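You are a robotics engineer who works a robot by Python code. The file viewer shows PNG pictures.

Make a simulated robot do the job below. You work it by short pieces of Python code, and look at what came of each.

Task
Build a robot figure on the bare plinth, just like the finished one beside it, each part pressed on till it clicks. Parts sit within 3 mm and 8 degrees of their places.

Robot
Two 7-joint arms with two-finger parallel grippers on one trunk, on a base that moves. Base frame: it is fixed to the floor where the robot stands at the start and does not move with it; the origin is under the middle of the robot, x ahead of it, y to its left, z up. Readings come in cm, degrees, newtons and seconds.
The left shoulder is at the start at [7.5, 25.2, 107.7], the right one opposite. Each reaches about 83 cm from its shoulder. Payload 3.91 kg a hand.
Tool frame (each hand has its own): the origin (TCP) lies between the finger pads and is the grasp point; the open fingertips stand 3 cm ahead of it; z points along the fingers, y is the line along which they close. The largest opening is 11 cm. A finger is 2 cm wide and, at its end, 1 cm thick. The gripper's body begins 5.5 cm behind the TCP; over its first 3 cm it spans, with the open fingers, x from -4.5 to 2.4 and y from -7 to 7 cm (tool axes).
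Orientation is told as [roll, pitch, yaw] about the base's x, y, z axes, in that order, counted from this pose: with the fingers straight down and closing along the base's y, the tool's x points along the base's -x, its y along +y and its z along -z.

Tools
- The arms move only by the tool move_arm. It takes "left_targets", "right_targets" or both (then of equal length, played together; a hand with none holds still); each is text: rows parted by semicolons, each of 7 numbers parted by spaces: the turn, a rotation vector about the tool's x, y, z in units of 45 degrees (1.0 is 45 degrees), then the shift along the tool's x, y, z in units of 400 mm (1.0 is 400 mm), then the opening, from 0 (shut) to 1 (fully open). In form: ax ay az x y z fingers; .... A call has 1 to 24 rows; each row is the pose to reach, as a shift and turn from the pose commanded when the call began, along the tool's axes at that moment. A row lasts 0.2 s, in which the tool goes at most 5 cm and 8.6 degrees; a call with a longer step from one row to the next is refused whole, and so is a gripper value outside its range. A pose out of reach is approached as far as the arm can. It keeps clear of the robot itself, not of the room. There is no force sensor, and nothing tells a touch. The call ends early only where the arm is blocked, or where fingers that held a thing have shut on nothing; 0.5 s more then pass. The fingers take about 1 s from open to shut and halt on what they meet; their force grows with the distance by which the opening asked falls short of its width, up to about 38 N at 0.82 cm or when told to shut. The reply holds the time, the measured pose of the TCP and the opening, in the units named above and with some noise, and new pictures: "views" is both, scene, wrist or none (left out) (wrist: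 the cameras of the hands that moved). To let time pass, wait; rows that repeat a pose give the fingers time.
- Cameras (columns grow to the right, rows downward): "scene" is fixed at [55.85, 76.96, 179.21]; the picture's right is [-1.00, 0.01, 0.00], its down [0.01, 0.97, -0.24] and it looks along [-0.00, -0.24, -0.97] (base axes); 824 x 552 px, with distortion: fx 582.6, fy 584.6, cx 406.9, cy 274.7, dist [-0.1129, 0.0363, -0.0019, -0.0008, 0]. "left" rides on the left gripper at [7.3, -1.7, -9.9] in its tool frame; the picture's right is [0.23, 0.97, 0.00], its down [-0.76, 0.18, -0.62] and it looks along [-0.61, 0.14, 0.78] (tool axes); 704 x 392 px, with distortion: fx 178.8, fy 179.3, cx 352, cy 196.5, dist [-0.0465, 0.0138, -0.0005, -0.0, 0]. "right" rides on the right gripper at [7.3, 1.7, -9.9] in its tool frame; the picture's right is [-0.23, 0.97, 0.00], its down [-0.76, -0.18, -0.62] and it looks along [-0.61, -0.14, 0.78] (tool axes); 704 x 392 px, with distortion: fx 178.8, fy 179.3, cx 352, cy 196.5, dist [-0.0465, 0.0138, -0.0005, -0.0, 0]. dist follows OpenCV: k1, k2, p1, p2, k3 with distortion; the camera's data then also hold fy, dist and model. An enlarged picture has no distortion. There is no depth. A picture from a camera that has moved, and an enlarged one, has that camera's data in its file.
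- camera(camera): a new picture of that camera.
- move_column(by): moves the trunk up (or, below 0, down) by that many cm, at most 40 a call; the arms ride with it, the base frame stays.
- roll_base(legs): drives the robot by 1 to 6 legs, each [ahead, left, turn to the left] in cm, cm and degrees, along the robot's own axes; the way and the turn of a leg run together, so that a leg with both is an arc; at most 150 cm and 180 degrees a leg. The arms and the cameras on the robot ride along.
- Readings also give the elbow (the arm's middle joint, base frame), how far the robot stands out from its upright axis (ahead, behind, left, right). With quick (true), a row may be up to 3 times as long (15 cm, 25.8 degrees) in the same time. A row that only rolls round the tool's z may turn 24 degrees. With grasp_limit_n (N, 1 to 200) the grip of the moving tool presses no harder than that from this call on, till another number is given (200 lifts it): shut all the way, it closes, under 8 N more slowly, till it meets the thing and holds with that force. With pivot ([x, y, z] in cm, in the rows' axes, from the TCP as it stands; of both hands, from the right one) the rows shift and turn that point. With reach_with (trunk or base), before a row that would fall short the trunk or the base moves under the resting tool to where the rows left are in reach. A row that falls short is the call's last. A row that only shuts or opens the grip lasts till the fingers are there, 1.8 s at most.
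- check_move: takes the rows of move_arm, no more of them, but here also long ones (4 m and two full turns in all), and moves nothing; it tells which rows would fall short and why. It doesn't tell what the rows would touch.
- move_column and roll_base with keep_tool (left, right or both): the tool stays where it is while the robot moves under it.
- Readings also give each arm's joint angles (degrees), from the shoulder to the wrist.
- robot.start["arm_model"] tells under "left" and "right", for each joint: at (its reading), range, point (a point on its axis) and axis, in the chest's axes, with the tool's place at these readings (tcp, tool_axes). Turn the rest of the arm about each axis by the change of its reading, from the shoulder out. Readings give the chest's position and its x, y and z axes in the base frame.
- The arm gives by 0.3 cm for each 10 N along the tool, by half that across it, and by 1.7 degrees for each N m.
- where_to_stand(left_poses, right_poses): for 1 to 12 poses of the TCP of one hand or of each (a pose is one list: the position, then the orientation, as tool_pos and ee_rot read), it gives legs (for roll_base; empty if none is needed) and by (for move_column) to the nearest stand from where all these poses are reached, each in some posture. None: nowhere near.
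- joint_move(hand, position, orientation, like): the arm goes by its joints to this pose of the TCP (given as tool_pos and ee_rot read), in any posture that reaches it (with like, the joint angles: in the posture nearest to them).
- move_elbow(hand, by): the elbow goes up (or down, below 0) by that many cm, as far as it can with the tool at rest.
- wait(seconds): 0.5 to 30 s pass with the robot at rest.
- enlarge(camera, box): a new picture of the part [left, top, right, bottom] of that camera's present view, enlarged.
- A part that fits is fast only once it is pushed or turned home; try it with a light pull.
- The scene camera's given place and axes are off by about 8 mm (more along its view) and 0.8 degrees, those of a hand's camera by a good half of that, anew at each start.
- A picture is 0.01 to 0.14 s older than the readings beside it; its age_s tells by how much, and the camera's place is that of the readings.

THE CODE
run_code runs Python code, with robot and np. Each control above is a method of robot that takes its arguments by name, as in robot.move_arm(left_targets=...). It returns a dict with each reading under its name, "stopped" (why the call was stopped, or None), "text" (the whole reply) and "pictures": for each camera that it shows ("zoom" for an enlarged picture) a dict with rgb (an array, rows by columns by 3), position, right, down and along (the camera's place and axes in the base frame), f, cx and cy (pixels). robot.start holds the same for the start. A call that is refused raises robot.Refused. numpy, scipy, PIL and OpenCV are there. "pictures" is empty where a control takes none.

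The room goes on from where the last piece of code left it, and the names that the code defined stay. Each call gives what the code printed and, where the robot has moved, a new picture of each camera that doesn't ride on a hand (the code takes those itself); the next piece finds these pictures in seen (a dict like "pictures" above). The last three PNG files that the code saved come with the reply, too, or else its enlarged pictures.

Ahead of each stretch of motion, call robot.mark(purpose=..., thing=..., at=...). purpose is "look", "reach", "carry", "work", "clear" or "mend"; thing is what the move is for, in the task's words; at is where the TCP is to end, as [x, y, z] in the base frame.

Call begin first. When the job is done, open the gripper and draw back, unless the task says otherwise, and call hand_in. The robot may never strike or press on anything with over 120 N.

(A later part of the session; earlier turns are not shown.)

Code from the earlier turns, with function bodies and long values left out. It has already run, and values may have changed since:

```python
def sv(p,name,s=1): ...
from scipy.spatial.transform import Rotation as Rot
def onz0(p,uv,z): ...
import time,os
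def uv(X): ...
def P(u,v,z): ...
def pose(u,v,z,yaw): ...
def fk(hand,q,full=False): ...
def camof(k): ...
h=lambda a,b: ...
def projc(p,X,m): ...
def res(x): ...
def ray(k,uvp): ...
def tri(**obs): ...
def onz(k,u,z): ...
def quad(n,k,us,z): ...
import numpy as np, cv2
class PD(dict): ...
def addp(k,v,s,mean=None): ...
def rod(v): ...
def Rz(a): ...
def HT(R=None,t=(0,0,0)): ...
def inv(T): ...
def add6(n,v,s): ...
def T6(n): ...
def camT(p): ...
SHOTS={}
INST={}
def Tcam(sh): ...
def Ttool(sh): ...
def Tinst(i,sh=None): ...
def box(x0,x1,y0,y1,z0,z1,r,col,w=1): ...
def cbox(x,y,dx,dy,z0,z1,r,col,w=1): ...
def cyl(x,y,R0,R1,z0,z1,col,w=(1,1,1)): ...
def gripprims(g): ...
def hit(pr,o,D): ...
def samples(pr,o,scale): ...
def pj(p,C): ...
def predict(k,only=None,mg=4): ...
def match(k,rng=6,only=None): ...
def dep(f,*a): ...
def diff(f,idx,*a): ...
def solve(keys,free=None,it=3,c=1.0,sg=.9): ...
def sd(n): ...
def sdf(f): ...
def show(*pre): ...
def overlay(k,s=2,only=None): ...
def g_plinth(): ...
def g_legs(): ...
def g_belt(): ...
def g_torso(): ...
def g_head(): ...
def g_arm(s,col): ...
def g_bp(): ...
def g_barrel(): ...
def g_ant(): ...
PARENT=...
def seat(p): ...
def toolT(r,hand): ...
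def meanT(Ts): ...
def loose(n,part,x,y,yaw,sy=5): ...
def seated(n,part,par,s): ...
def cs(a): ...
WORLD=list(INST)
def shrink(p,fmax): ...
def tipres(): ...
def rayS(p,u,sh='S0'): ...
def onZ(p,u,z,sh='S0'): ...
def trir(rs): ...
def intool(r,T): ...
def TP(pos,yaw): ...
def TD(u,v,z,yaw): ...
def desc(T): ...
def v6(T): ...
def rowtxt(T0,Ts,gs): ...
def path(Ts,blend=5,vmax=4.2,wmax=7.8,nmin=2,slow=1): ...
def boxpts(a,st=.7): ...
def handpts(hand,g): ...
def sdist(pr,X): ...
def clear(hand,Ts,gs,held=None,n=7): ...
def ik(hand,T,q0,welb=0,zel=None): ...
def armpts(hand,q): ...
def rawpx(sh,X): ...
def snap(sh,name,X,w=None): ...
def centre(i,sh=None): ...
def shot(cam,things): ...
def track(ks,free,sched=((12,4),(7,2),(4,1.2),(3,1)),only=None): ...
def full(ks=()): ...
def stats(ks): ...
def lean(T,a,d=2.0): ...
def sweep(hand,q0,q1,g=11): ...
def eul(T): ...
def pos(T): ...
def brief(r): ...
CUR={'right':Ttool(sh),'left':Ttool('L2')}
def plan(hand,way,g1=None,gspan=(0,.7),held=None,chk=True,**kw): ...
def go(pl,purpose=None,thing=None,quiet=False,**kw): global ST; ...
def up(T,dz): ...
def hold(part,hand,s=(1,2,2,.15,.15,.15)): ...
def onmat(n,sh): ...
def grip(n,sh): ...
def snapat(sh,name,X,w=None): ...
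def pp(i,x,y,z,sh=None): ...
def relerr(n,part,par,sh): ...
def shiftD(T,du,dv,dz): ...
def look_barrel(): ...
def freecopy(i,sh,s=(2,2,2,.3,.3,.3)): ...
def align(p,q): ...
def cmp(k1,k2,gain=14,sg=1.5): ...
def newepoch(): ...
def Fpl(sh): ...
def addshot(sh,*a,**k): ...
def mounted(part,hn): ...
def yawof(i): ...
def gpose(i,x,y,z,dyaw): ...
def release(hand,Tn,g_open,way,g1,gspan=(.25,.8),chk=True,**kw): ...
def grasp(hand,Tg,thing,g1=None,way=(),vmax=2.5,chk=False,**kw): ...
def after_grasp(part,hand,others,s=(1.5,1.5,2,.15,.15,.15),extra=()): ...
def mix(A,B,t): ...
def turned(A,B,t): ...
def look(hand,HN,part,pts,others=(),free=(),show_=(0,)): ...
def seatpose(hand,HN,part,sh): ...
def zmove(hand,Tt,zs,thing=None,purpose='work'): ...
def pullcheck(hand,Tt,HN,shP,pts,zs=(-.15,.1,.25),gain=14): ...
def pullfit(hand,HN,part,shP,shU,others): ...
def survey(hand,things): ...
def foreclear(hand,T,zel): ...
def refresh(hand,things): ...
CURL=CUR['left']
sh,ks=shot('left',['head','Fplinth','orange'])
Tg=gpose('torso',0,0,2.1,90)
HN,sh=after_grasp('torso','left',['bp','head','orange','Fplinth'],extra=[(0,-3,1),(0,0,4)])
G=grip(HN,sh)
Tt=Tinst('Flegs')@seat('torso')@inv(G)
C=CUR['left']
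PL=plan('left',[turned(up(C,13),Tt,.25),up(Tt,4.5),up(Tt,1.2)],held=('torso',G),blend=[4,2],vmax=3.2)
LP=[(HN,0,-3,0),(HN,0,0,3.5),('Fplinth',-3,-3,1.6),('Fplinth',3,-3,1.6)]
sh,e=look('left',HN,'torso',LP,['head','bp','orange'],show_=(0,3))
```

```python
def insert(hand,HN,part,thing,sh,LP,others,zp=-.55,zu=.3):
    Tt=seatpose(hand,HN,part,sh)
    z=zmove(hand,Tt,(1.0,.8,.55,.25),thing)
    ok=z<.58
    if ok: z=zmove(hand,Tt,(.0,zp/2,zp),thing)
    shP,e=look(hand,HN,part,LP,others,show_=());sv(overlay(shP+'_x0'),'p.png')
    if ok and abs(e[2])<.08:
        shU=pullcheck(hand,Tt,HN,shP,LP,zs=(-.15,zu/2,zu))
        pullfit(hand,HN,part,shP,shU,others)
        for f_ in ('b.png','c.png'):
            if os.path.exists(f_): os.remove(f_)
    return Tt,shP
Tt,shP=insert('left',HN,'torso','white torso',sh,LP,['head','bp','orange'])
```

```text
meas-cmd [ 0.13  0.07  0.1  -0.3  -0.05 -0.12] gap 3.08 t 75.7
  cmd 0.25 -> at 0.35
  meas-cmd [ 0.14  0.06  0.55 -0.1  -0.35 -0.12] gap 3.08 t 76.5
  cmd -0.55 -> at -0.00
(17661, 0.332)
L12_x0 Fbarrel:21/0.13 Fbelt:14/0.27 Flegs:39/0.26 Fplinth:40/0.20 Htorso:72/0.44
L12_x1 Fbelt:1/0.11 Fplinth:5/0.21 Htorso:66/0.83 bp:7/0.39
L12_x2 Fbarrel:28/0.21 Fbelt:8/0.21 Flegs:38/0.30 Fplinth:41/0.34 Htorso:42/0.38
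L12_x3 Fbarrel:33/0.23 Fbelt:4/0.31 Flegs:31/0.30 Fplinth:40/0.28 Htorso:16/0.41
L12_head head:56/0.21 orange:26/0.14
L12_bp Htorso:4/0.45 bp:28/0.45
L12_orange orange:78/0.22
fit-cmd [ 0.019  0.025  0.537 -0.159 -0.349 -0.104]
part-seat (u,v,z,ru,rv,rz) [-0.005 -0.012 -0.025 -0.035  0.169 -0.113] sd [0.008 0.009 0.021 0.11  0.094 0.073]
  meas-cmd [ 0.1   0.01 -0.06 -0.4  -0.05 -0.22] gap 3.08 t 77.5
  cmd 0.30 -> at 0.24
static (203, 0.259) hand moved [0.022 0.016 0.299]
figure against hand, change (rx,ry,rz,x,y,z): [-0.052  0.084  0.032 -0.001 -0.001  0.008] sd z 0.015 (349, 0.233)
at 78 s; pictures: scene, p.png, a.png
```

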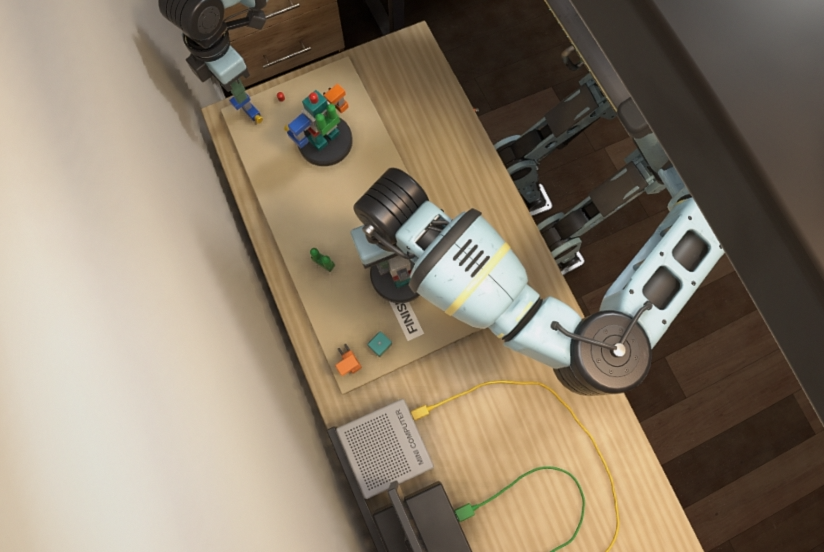

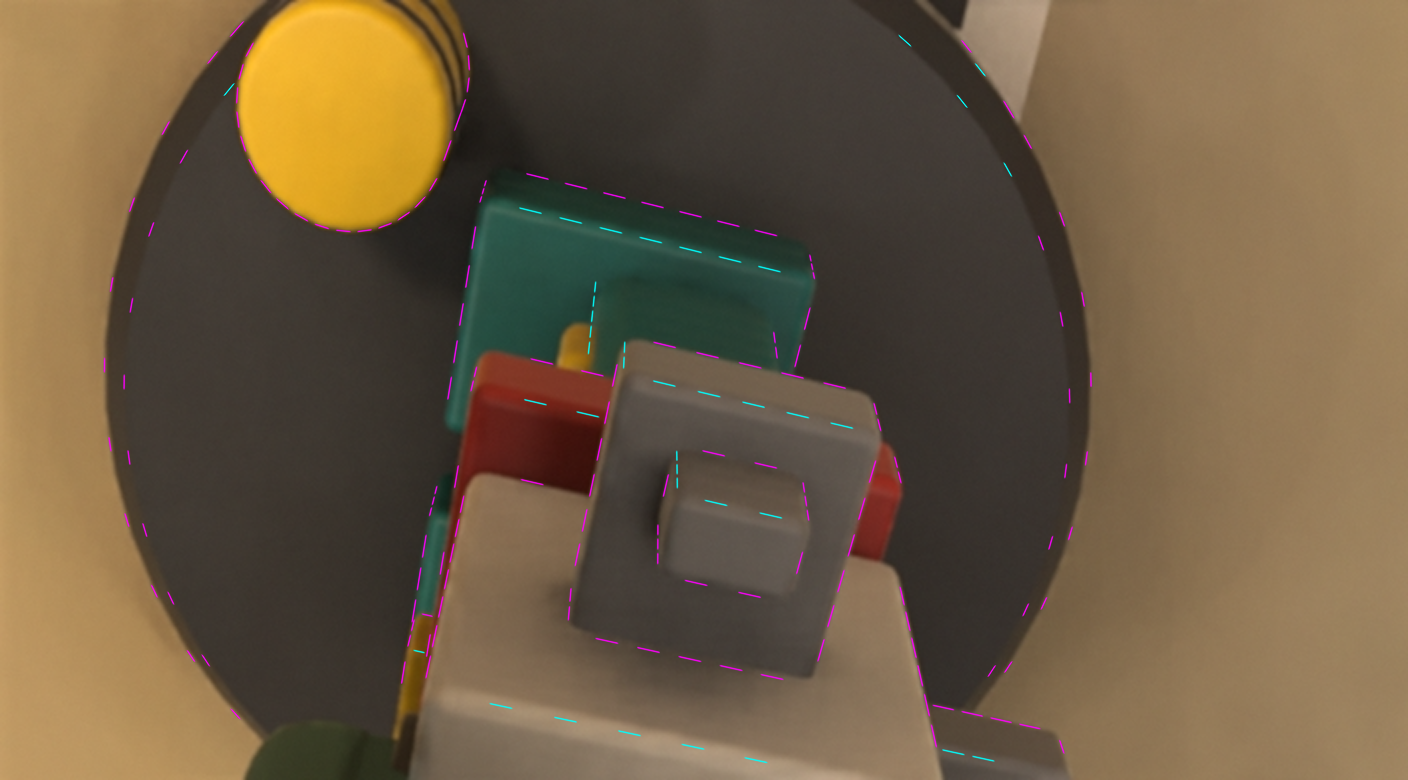

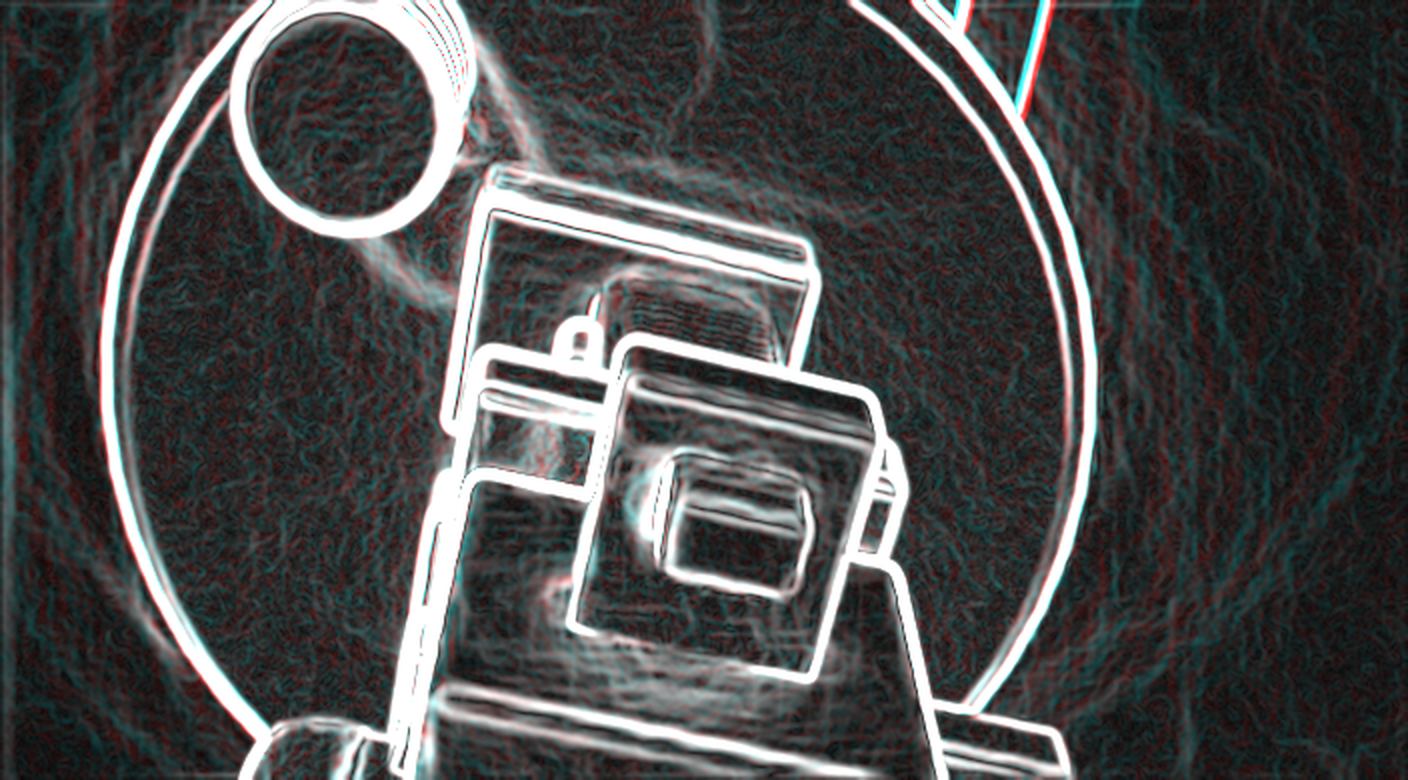

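```python
mounted('torso',HN)
Tg=gpose('orange',0,-.45,4.25,90);print(desc(Tg),clear('left',[Tg,up(Tg,2)],[3.8,3.8]),foreclear('left',Tg,104))
PL=release('left',up(Tt,-.05),4.8,[up(Tt,7),turned(up(Tg,11),Tt,.1),up(Tg,4)],3.8,blend=[2.5,5],vmax=3.5)
```

```text
[87.387 35.288 86.335  0.     0.    10.747] fing-orange 0.90@0, body-wall 1.29@0, wrist-wall 1.37@0, fing-mat 4.25@0, fing-head 4.36@0, fing-pc 4.54@0, fing-wall 4.62@0 [(np.float64(13.42), 'Ftorso'), (np.float64(14.97), 'orange')]
21 rows; fing-Ftorso 0.40@0, body-wall 1.29@18, wrist-wall 1.37@17, fing-Fbelt 2.22@0, fing-Flegs 2.41@0, fing-orange 2.79@18, body-Ftorso 3.40@0
every row is in reach
at 78 s; pictures: scene
```

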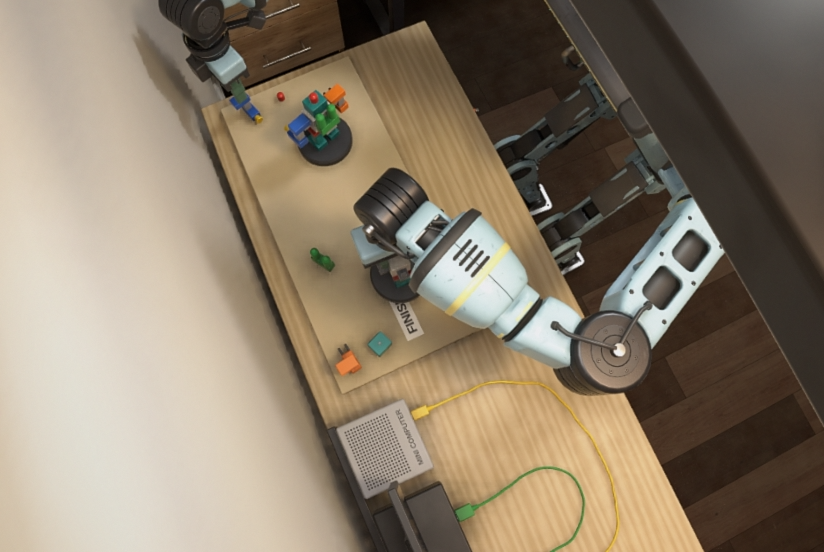

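```python
go(PL,'clear','white torso')
sh=survey('left',['orange','head','bp','Fplinth'])
sh=refresh('right',['blue','ant','Rplinth'])
Tg=gpose('blue',0,.5,4.2,-90)
Tb=TP((Tinst('Ftorso')@seat('blue')@[0,.5,7.2,1])[:3],90)
print(robot.check_move(right_targets=rowtxt(CUR['right'],[Tg,up(Tg,18),TD(85,5,104,40),up(Tb,7),Tb],[5]*5))['text'],clear('right',[up(Tb,7),Tb],[3.4]*2))
grasp('right',Tg,'blue arm')
HN,sh=after_grasp('blue','right',['ant','Rplinth'],extra=[(1,1.6,1),(0,0,5)])
G=grip(HN,sh);Tt=Tinst('Ftorso')@seat('blue')@inv(G);print(desc(Tt))
C=CUR['right']
PL=plan('right',[up(C,20),TD(85,3,107,45),up(Tt,7),up(Tt,1.2)],held=('blue',G),blend=[7,8,3],vmax=4.2)
```

```text
t 82.5 stopped None trunk [-34.1, 17.3]
  left [87.45 35.4  90.29 -0.1   0.1  10.7 ] gap 3.88 [122.9, 23.8, -89.4, 52.1, 90.5, -91.8, 36.8] elbow z 108.38
  right [ 88.15 -17.7   90.35   0.     0.    19.1 ] gap 3.72 [123.3, 31.8, -90.0, 58.4, 91.0, -91.7, 9.6] elbow z 108.65
["left joints allow a turn about the tool's z of: [200.0, -130.0]"]
  meas-cmd [ 0.07  0.11 -0.05 -0.1   0.1  -0.05] gap 3.88 t 82.5
(18057, 0.331)
L14_orange orange:58/0.32
L14_head head:32/0.19
L14_bp bp:48/0.74
S4_Fplinth Fbarrel:25/0.20 Fbelt:4/1.00 Flegs:25/0.30 Fplinth:81/0.22 Ftorso:123/0.32
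e4.x=57.706(0.015) e4.y=50.322(0.012) e4.a=203.505(0.219)
p.Ftorso.rx=0.017(0.207) p.Ftorso.ry=0.122(0.159) p.Ftorso.rz=-0.118(0.181) p.Ftorso.x=-0.018(0.010) p.Ftorso.y=-0.007(0.014) p.Ftorso.z=-0.005(0.029)
fit-cmd [ 0.094  0.026 -0.072 -0.038  0.137 -0.068]
(18192, 0.33)
R22_blue blue:69/0.19
R22_Rplinth Rbelt:7/0.22 Rlegs:57/0.30 Rplinth:2/0.39
fit-cmd [-0.095 -0.031  0.085  0.011 -0.017 -0.04 ]
every row is in reach fing-Ftorso 0.49@1, fing-Fbelt 2.61@1, fing-Flegs 3.17@1, wrist-otherhand 3.72@1, body-otherhand 4.13@1, body-Ftorso 4.35@1, fing-otherhand 6.05@1
t 84.2 stopped None trunk [-34.1, 17.3]
  left [87.44 35.38 90.3  -0.1   0.   10.6 ] gap 3.88 [122.9, 23.8, -89.4, 52.1, 90.5, -91.8, 36.7] elbow z 108.42
  right [ 88.44 -17.79  86.22   0.1    0.    19.3 ] gap 1.9 [119.2, 31.3, -89.9, 57.1, 89.1, -88.0, 8.8] elbow z 105.98
["right joints allow a turn about the tool's z of: [160.0, -180.0]"]
  meas-cmd [ 0.15 -0.01 -0.06  0.1   0.    0.09] gap 1.9 t 84.2
(117, 0.214)
(18309, 0.33)
R23_Hblue Hblue:39/0.16
R23_x0 Hblue:59/0.23
R23_x1 Hblue:19/0.25
p.Hblue.rx=0.026(0.102) p.Hblue.ry=-0.644(0.094) p.Hblue.rz=-0.066(0.213) p.Hblue.x=0.042(0.014) p.Hblue.y=0.044(0.018) p.Hblue.z=0.076(0.052)
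matz=79.075(0.051)
fit-cmd [ 0.07  -0.023 -0.079  0.148 -0.018  0.067]
moved by [ 0.016 -0.016  0.005  0.008 -0.792 -0.002]
[[-0.001  1.    -0.    -0.456]
 [ 1.     0.001 -0.011  0.042]
 [-0.011 -0.    -1.     7.124]
 [ 0.     0.     0.     1.   ]]
[73.239 19.747 93.226 -0.878  0.009 89.78 ]
20 rows; part-Ftorso 0.11@18, fing-Ftorso 0.45@19, part-mat 0.82@0, part-Fbelt 1.21@19, part-Flegs 1.70@19, body-wall 2.22@0, wrist-wall 2.40@0
every row is in reach
at 84 s; pictures: scene, b.png, c.png, a.png
```

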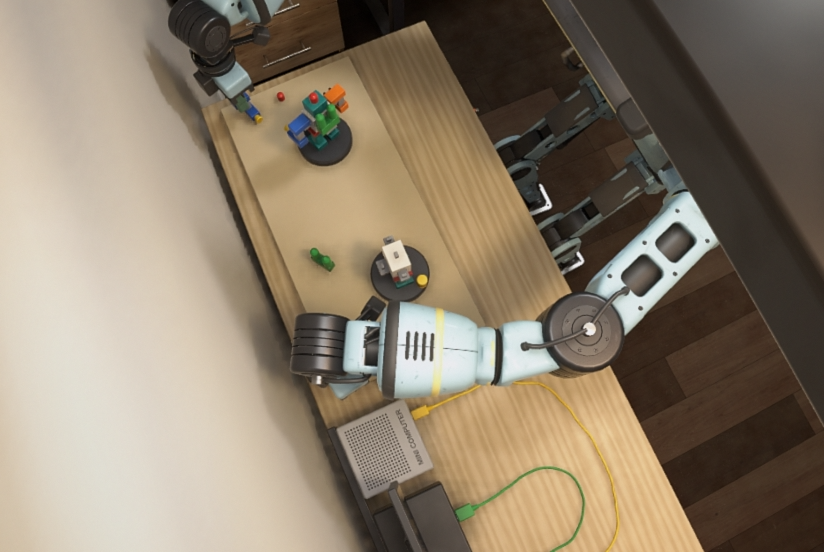

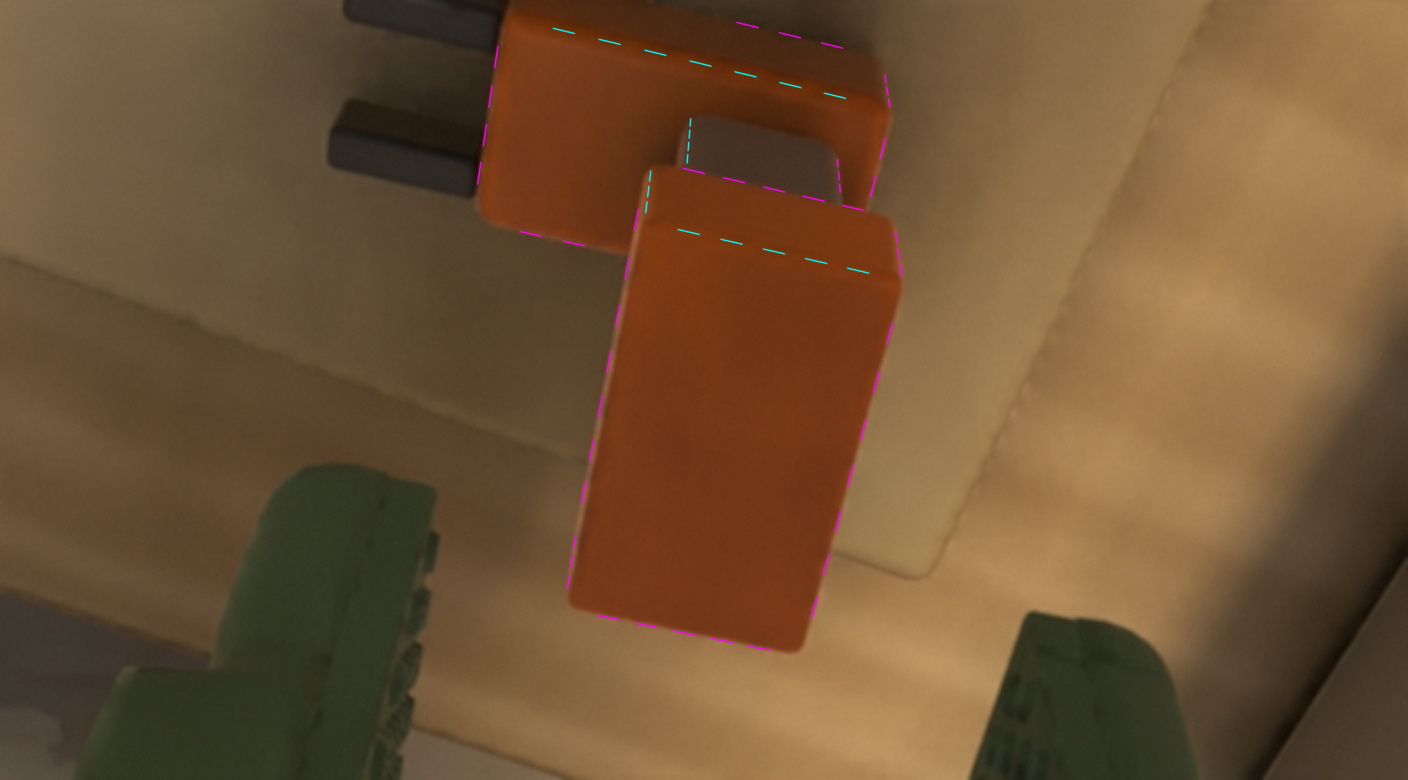

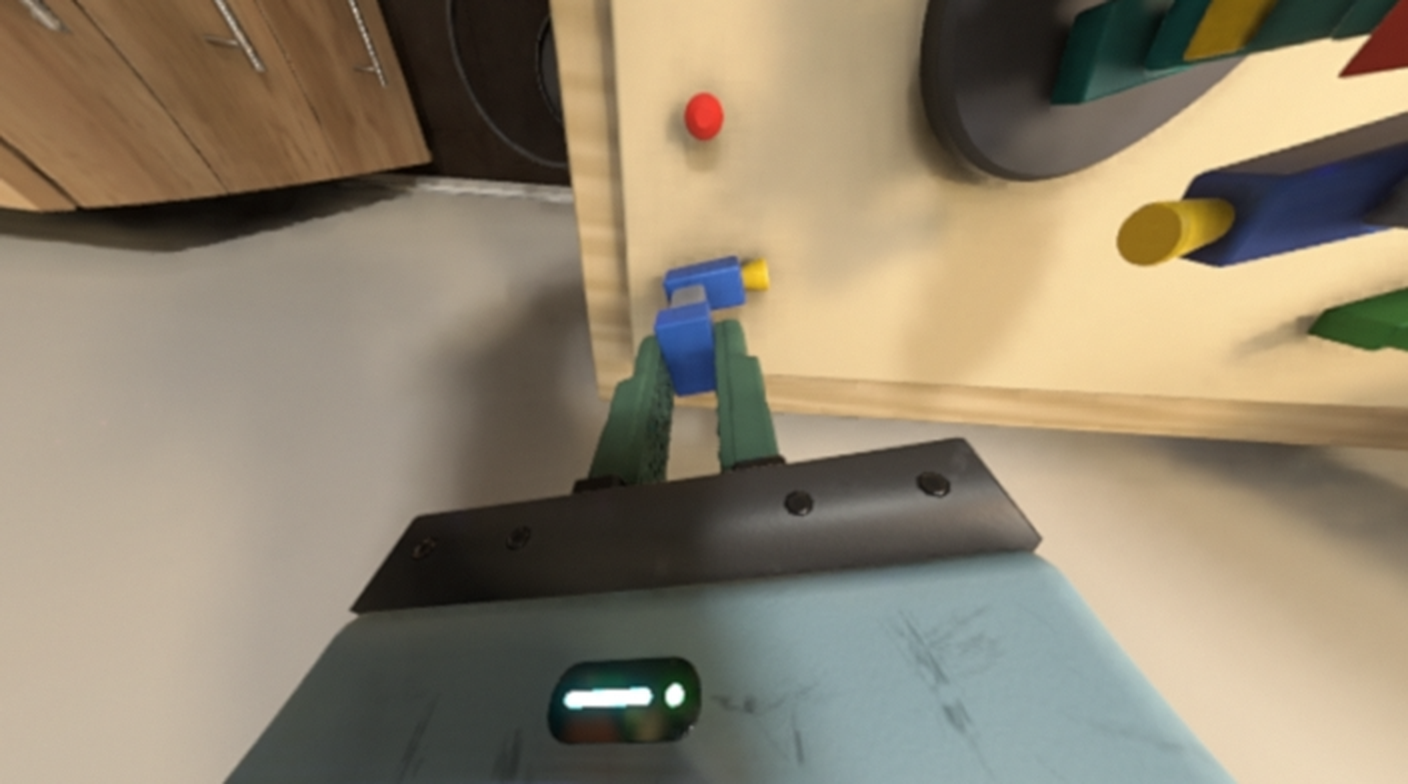

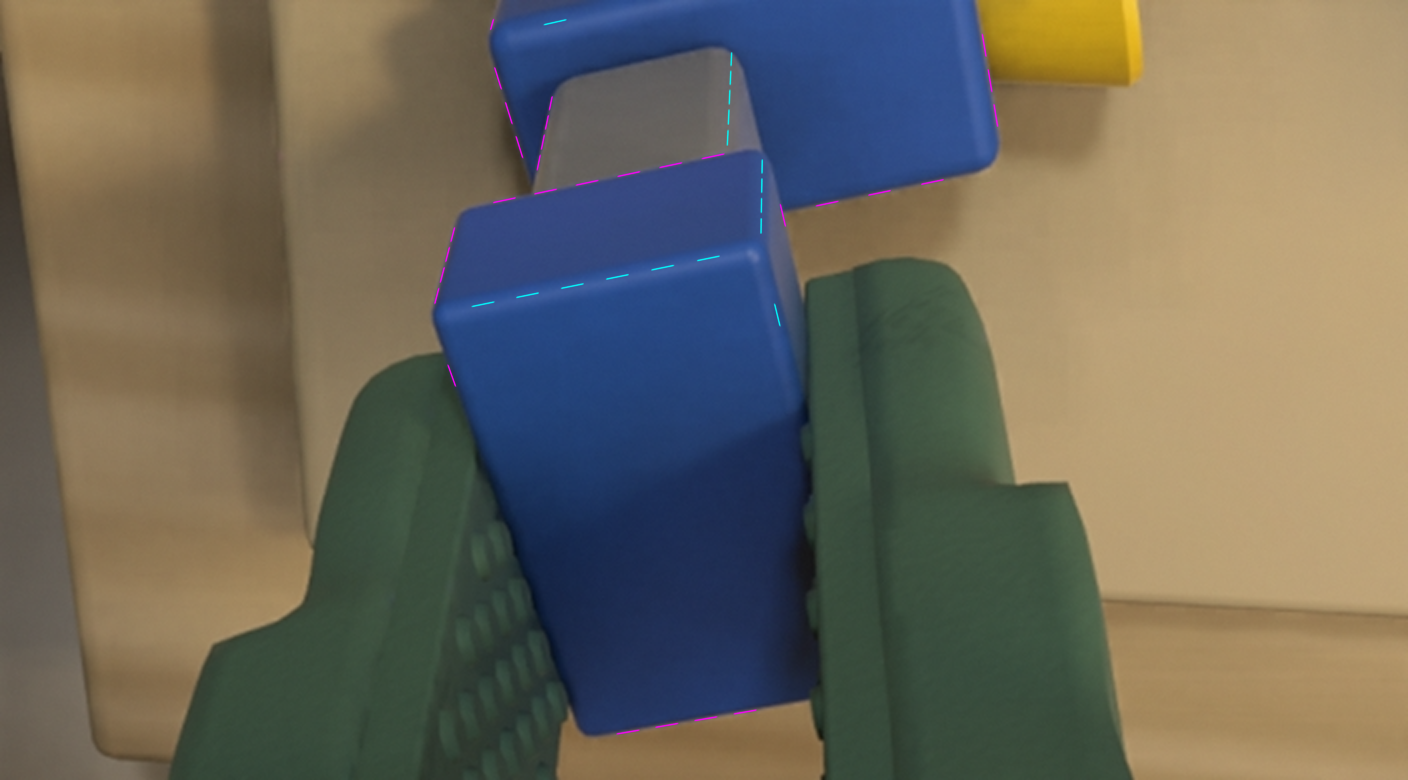

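```python
shG=sh
PL=plan('right',[up(C,19),TD(85.5,2,106,45),shiftD(Tt,0,-1.5,7),shiftD(Tt,0,-.25,1.25)],held=('blue',G),blend=[7,8,3],vmax=4.2)
go(PL,'carry','blue arm')
def regrip(HN,sh,c,s=(.4,.6,.4,.02,.02,.02)):
    n=HN+'_';G0=grip(HN,sh);add6('p.'+n,np.zeros(6),s);C_=HT(None,c)
    INST[n]=(INST[HN][0],lambda sh_,n=n,HN=HN,C_=C_:Tinst(HN,sh_)@C_@T6('p.'+n)@inv(C_),True);WORLD[WORLD.index(HN)]=n;return n
HN=regrip(HN,shG,(0,.5,4.9))
LP=[(HN,0,0,4),(HN,1,1.6,1),('Fplinth',-3,3,1.6),('Fplinth',3,3,1.6),('Ftorso',0,-1,3.8)]
sh,e=look('right',HN,'blue',LP,['head','bp'],free=['p.'+HN],show_=(0,1));show('p.'+HN)
def sockerr(HN,part,sh):
    A=Tinst('Ftorso',sh)@seat(part);print('socket err',sdf(lambda:Rz(-23.3)@((Tinst(HN,sh)-Tinst('Ftorso',sh)@seat(part))@[0,0,4.2,1])[:3]))
sockerr(HN,'blue',sh)
```

```text
19 rows; part-Ftorso 0.45@18, fing-Ftorso 0.65@18, part-mat 0.85@0, part-Fbelt 1.46@18, part-Flegs 1.95@18, body-wall 2.22@0, wrist-wall 2.40@0
every row is in reach
t 88.5 stopped None trunk [-34.1, 17.3]
  left [87.44 35.37 90.34 -0.1   0.   10.6 ] gap 3.88 [123.0, 23.8, -89.4, 52.2, 90.5, -91.9, 36.7] elbow z 108.42
  right [73.4  19.68 94.38 -0.9   0.2  89.7 ] gap 1.92 [127.2, -5.1, -87.4, 66.4, 93.5, -94.1, -15.7] elbow z 110.84
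["right joints allow a turn about the tool's z of: [190.0, -150.0]"]
  meas-cmd [ 0.16  0.18 -0.1  -0.02  0.19 -0.08] gap 1.92 t 88.5
(18856, 0.33)
R24_x0 Fbarrel:16/0.36 Fbelt:2/0.28 Flegs:3/0.30 Fplinth:15/0.14 Ftorso:1/0.01 Hblue_:36/0.33
R24_x1 Fbarrel:10/0.25 Fbelt:2/0.14 Flegs:3/0.49 Fplinth:64/0.33 Hblue_:58/0.34
R24_x2 Fbarrel:8/0.35 Fbelt:2/0.22 Flegs:3/0.44 Fplinth:46/0.36 Hblue_:52/0.37 bp:7/1.75
R24_x3 Fbelt:2/0.05 Flegs:3/0.63 Fplinth:59/0.34 Hblue_:50/0.42
R24_x4 Ftorso:9/0.17 Hblue_:4/0.16 head:6/0.06
R24_head Ftorso:9/0.14 Hblue_:4/0.09 head:6/0.02
R24_bp bp:67/0.40
fit-cmd [ 0.139  0.111 -0.118  0.016  0.234 -0.112]
part-seat (u,v,z,ru,rv,rz) [ 0.169 -0.183  1.15  -0.426 -0.297 -0.586] sd [0.016 0.018 0.023 0.214 0.154 0.181]
p.Hblue_.rx=0.200(0.102) p.Hblue_.ry=0.319(0.106) p.Hblue_.rz=-0.355(0.211) p.Hblue_.x=0.003(0.007) p.Hblue_.y=-0.002(0.007) p.Hblue_.z=0.007(0.013)
socket err (array([ 0.148, -0.151,  1.149]), array([0.01 , 0.015, 0.023]))
at 88 s; pictures: scene, a.png, b.png
```

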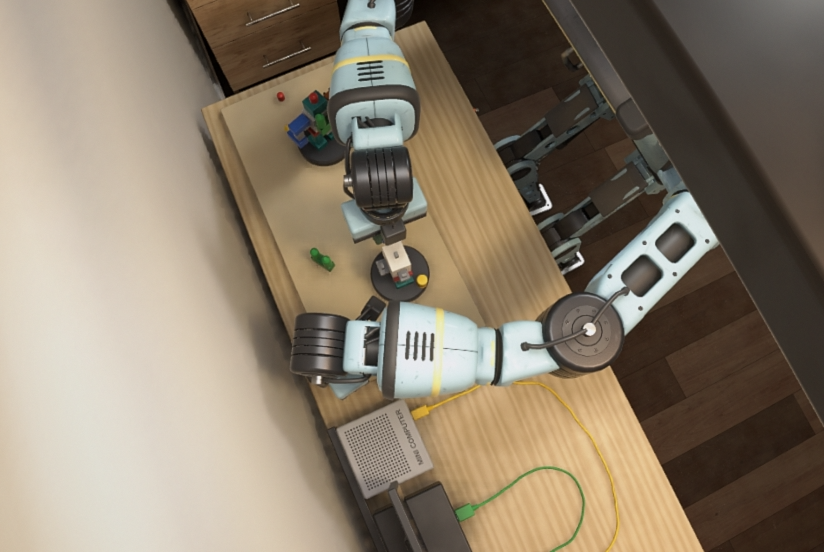

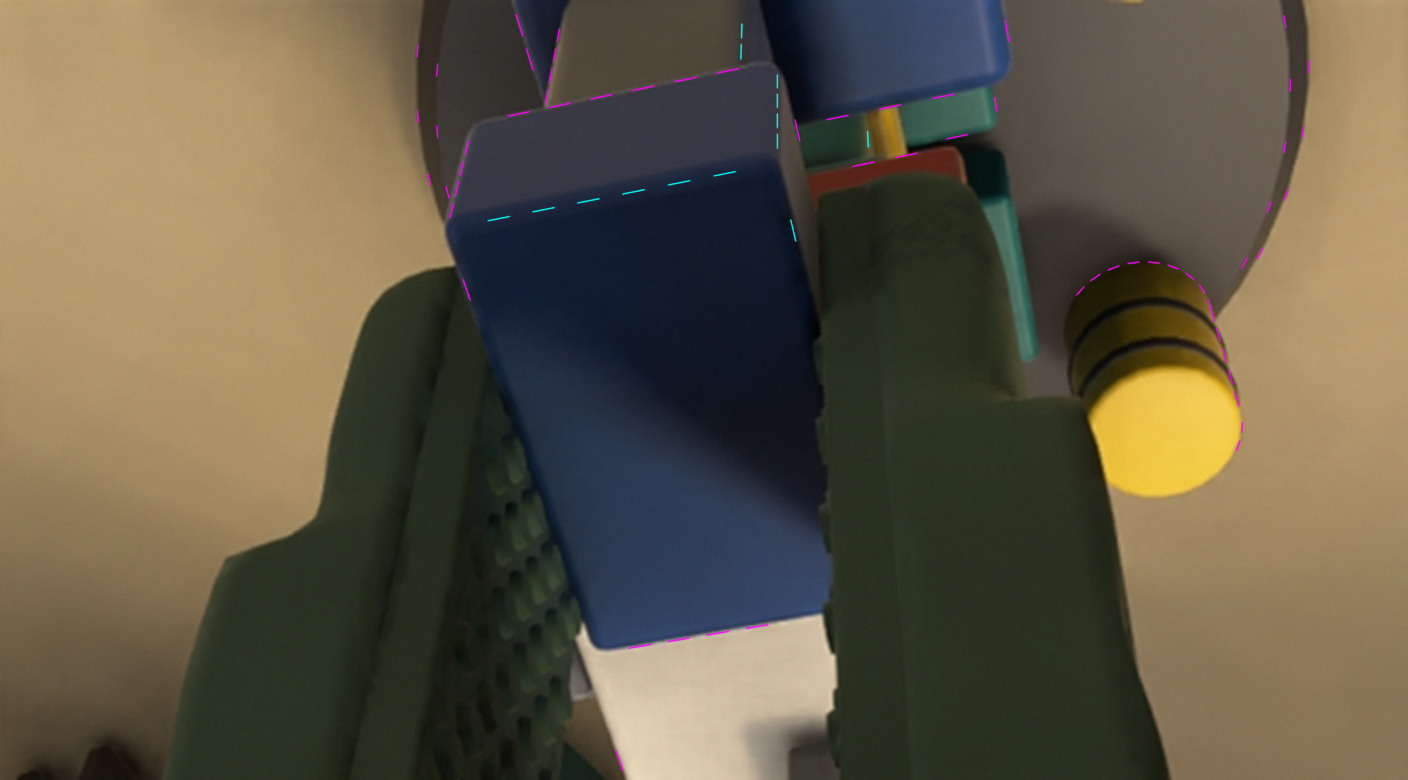

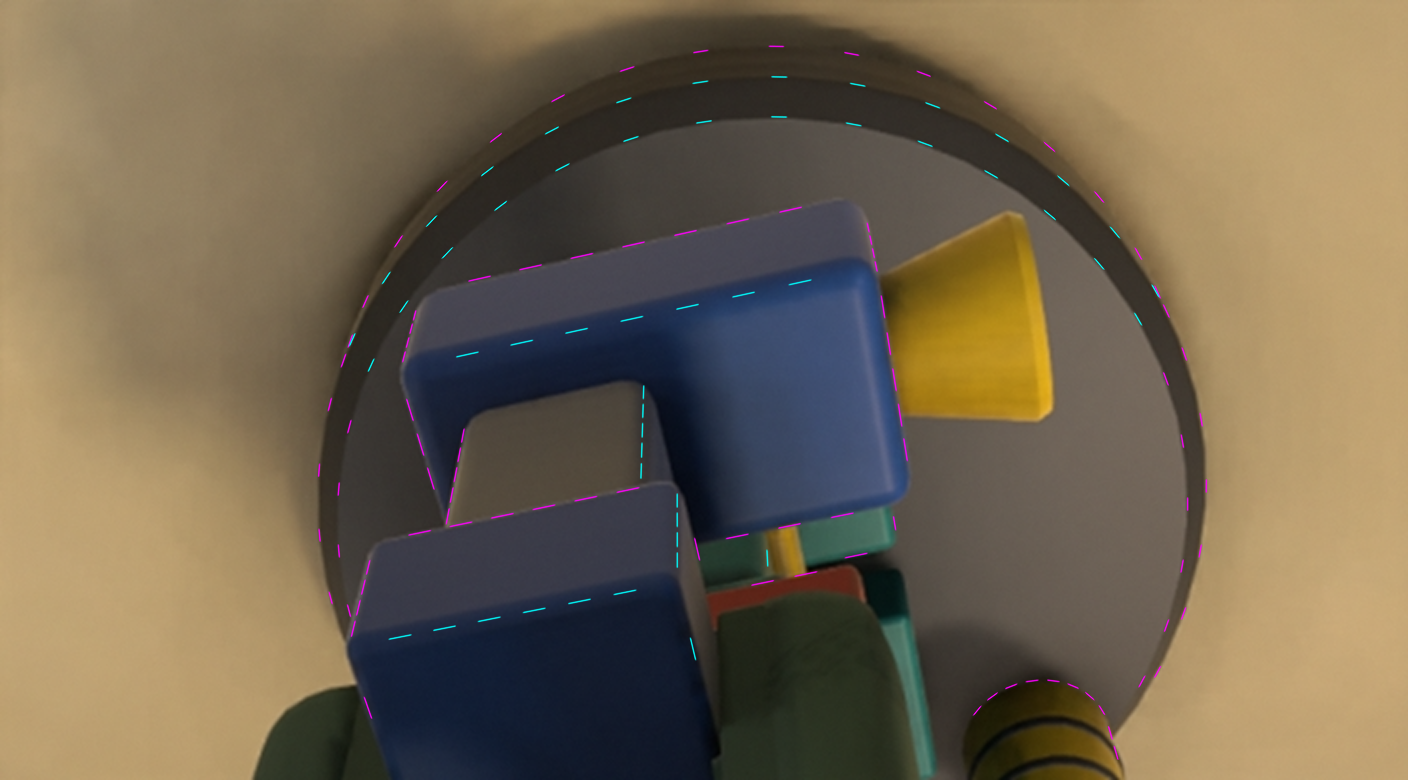

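```python
def seatpose(hand,HN,part,sh):
    CUR[hand]=Ttool(sh);S_=HT(None,[0,0,4.2 if part in('blue','orange') else 0]);A=Tinst('F'+PARENT[part],sh)@seat(part)@S_;B=Tinst(HN,sh)@S_
    if part in('barrel','ant'): return HT(None,A[:3,3]-B[:3,3])@CUR[hand]
    rv=Rot.from_matrix(A[:3,:3]@B[:3,:3].T).as_rotvec(degrees=True)*[.6,.6,.8]
    return HT(rod(rv)@B[:3,:3],A[:3,3])@inv(B)@CUR[hand]
Tt=seatpose('right',HN,'blue',sh)
zmove('right',Tt,(1.08,1.0),'blue arm','carry')
sh,e=look('right',HN,'blue',LP,['bp'],show_=(4,));sockerr(HN,'blue',sh)
```

```text
meas-cmd [ 0.05  0.03 -0.1  -0.12  0.11 -0.04] gap 1.92 t 89.2
  cmd 1.00 -> at 0.90
(19380, 0.329)
R25_x0 Fbarrel:15/0.31 Fbelt:2/0.22 Flegs:3/0.23 Fplinth:15/0.09 Hblue_:35/0.40
R25_x1 Fbarrel:9/0.31 Fbelt:2/0.14 Flegs:3/0.56 Fplinth:64/0.26 Hblue_:56/0.35
R25_x2 Fbarrel:7/0.37 Fbelt:2/0.18 Flegs:3/0.44 Fplinth:47/0.37 Hblue_:55/0.39 bp:7/2.15
R25_x3 Fbelt:2/0.72 Flegs:3/0.20 Fplinth:59/0.32 Hblue_:50/0.46
R25_x4 Ftorso:10/0.29 Hblue_:4/0.20 head:3/0.15
R25_bp bp:68/0.41
fit-cmd [-0.064 -0.063 -0.05  -0.167  0.225  0.005]
part-seat (u,v,z,ru,rv,rz) [-0.03  -0.107  0.956 -0.376 -0.324 -0.134] sd [0.015 0.018 0.021 0.207 0.141 0.151]
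socket err (array([-0.053, -0.079,  0.955]), array([0.01 , 0.014, 0.021]))
at 89 s; pictures: scene, a.png
```

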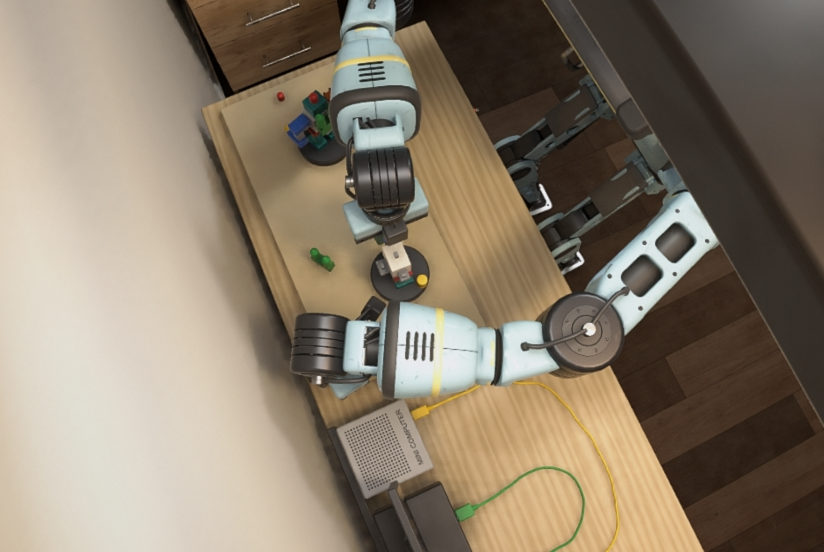

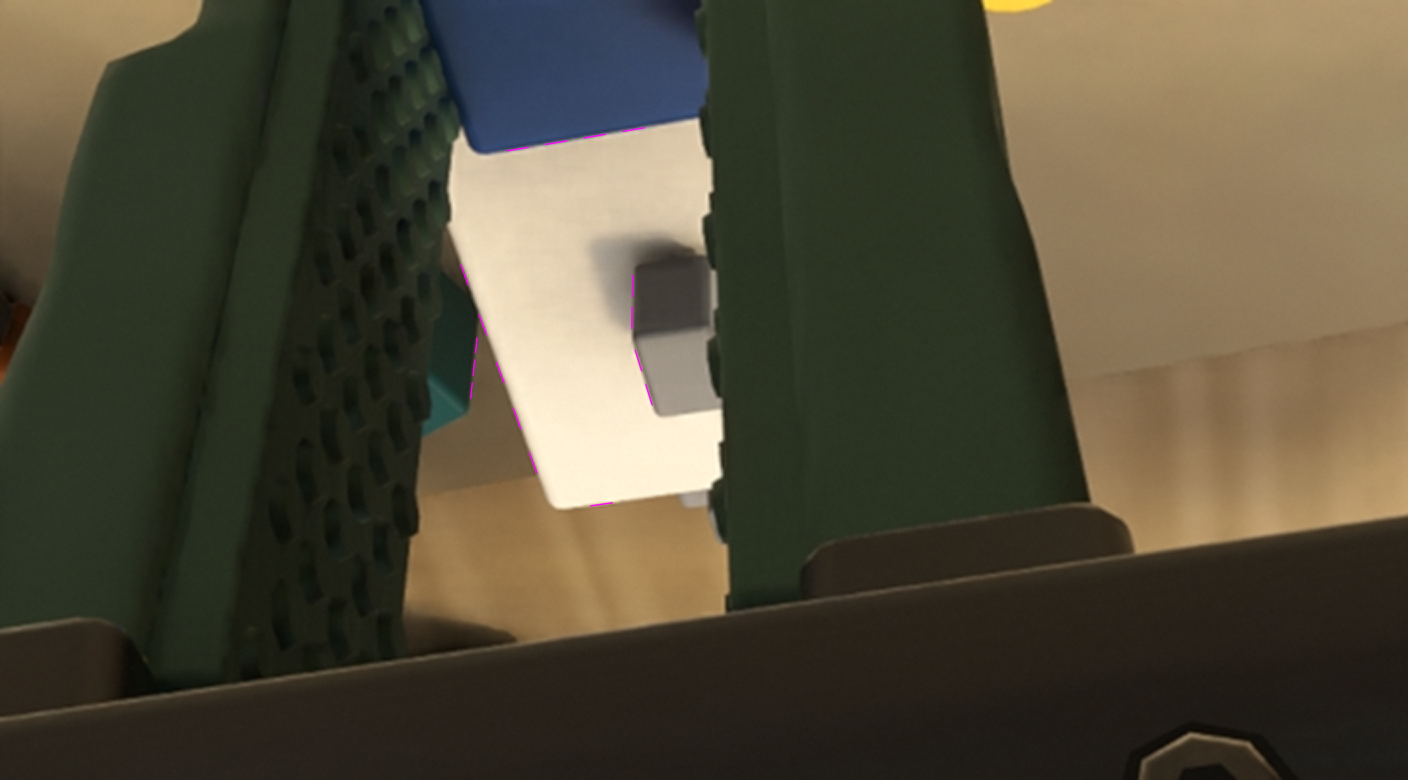

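```python
def insert(hand,HN,part,thing,sh,LP,others,zp=-.55,zu=.25):
    Tt=seatpose(hand,HN,part,sh);z0=CUR[hand][2,3]-Tt[2,3]
    z=zmove(hand,Tt,(min(1.0,z0-.03),.8,.55,.28),thing)
    ok=z<.58
    if ok: z=zmove(hand,Tt,(.0,zp/2,zp),thing)
    shP,e=look(hand,HN,part,LP,others,show_=());sv(overlay(shP+'_x0'),'p.png')
    if ok and abs(e[2])<.1:
        shU=pullcheck(hand,Tt,HN,shP,LP,zs=(-.15,zu/2,zu))
        pullfit(hand,HN,part,shP,shU,others)
        for f_ in ('b.png','c.png'):
            if os.path.exists(f_): os.remove(f_)
    return Tt,shP
Tt,shP=insert('right',HN,'blue','blue arm',sh,LP,['bp'],zp=-.5,zu=.25);sockerr(HN,'blue',shP)
```

```text
meas-cmd [-0.01 -0.13 -0.02  0.06 -0.39 -0.15] gap 1.92 t 90.3
  cmd 0.28 -> at 0.26
  meas-cmd [ 0.06 -0.05  0.44 -0.04 -0.39 -0.15] gap 1.92 t 91.1
  cmd -0.50 -> at -0.06
(19890, 0.328)
R26_x0 Fbarrel:14/0.38 Flegs:2/0.68 Fplinth:16/0.07 Ftorso:2/1.41 Hblue_:34/0.29
R26_x1 Fbarrel:8/0.21 Flegs:2/0.68 Fplinth:62/0.29 Hblue_:56/0.36
R26_x2 Fbarrel:6/0.30 Flegs:2/0.87 Fplinth:45/0.33 Hblue_:56/0.26 bp:2/1.35
R26_x3 Flegs:2/0.63 Fplinth:59/0.29 Hblue_:51/0.34
R26_x4 Ftorso:9/0.49 Hblue_:4/0.87 head:2/0.12
R26_bp bp:76/0.62
fit-cmd [-0.007 -0.035  0.487 -0.05  -0.345 -0.119]
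part-seat (u,v,z,ru,rv,rz) [ 0.01  -0.006  0.001  0.176 -0.179 -0.137] sd [0.014 0.018 0.021 0.202 0.136 0.137]
  meas-cmd [ 0.05 -0.03 -0.15 -0.04 -0.19 -0.15] gap 1.92 t 92.2
  cmd 0.25 -> at 0.10
static (80, 0.44) hand moved [-0.041  0.07   0.144]
figure against hand, change (rx,ry,rz,x,y,z): [-0.069  0.109 -0.024 -0.003 -0.005 -0.007] sd z 0.016 (231, 0.292)
Traceback (most recent call last):
  File "code64", line 13, in <module>
    Tt,shP=insert('right',HN,'blue','blue arm',sh,LP,['bp'],zp=-.5,zu=.25);sockerr(HN,'blue',shP)
                                                                           ~~~~~~~^^^^^^^^^^^^^^^
  File "code62", line 11, in sockerr
    A=Tinst('Ftorso',sh)@seat(part);print('socket err',sdf(lambda:Rz(-23.3)@((Tinst(HN,sh)-Tinst('Ftorso',sh)@seat(part))@[0,0,4.2,1])[:3]))
                                                       ~~~^^^^^^^^^^^^^^^^^^^^^^^^^^^^^^^^^^^^^^^^^^^^^^^^^^^^^^^^^^^^^^^^^^^^^^^^^^^^^^^^^
ValueError: Input must be 1- or 2-d.
at 92 s; pictures: scene, p.png, a.png
```

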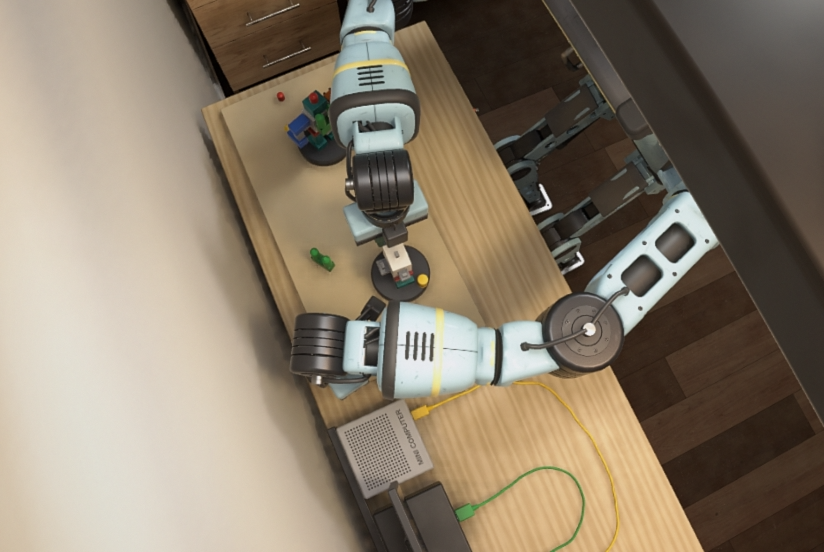

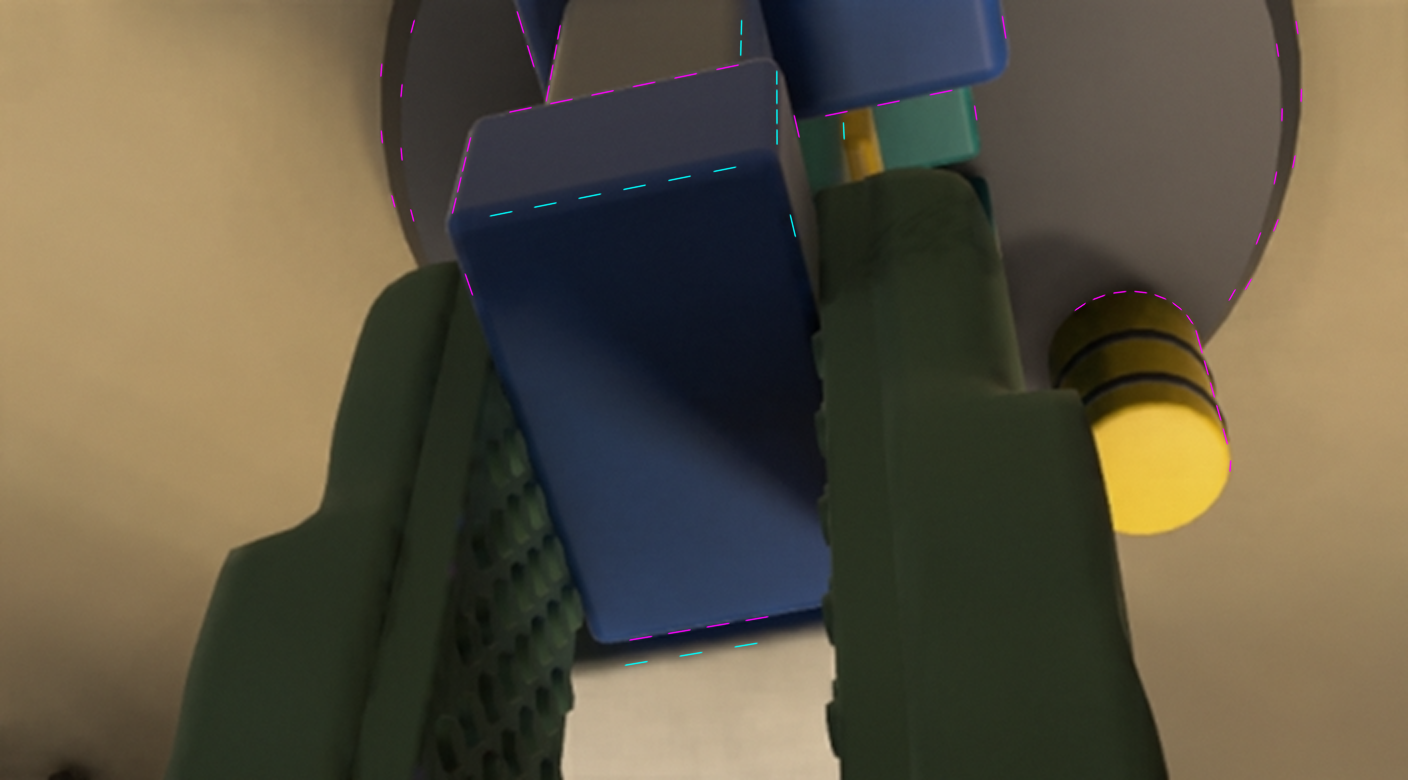

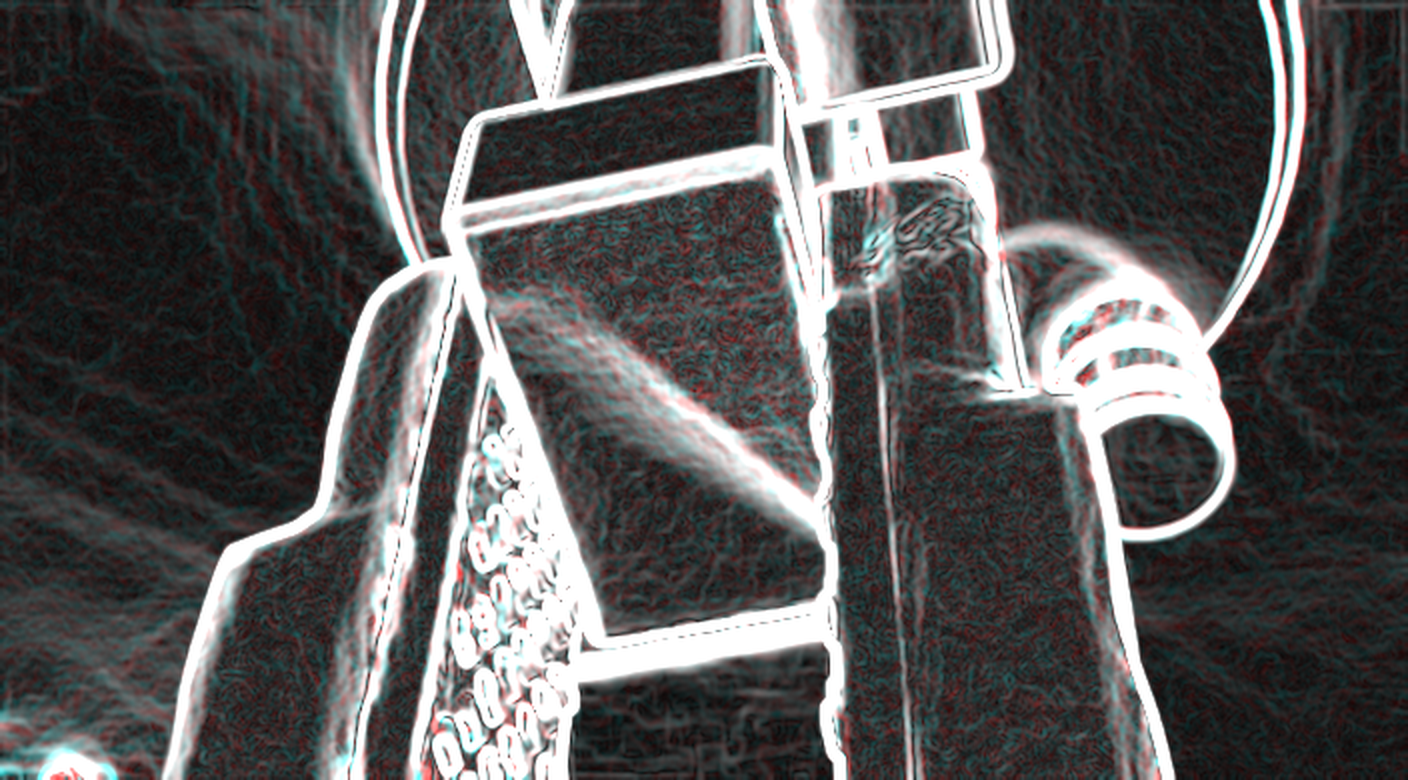

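```python
mounted('blue',HN)
Tg=lean(TP(Tinst('ant')[:3,3]+[0,0,3.42],15),11);print(clear('right',[Tg],[3.2]),foreclear('right',Tg,103))
PL=release('right',up(Tt,-.03),3.3,[shiftD(Tt,0,-.6,6),TD(80,4,105,60),up(Tg,21),up(Tg,3.5)],3.3,blend=[2.5,8,8])
Ta=lean(TP((Tinst('Ftorso')@seat('head')@seat('ant'))[:3,3]+[0,0,3.42],42),11)
print(robot.check_move(right_targets=rowtxt(CUR['right'],[up(Tt,8),up(Tg,21),Tg,up(Tg,21),up(Ta,6),Ta],[5]*6))['text'])
print(clear('right',PL[1][7:],PL[2][7:]))
```

```text
fing-mat 0.25@0, fing-ant 0.90@0, body-Rorange 3.62@0, body-ant 4.54@0, fing-Rplinth 4.71@0, body-Rblue 4.90@0, body-Rbarrel 5.30@0 [(np.float64(10.16), 'Rhead'), (np.float64(10.74), 'Rant')]
22 rows; fing-Ftorso 0.43@0, fing-Fblue 0.63@0, fing-ant 2.30@19, fing-Fbelt 2.51@0, fing-Flegs 3.05@0, wrist-otherhand 3.63@0, fing-mat 3.75@19
every row is in reach
every row is in reach
fing-ant 2.30@14, fing-mat 3.75@14, body-Rorange 5.07@14, fing-Rant 5.50@6, body-Rtorso 5.65@14, fing-Rplinth 5.68@14, body-Rhead 5.83@14
at 92 s; pictures: scene
```

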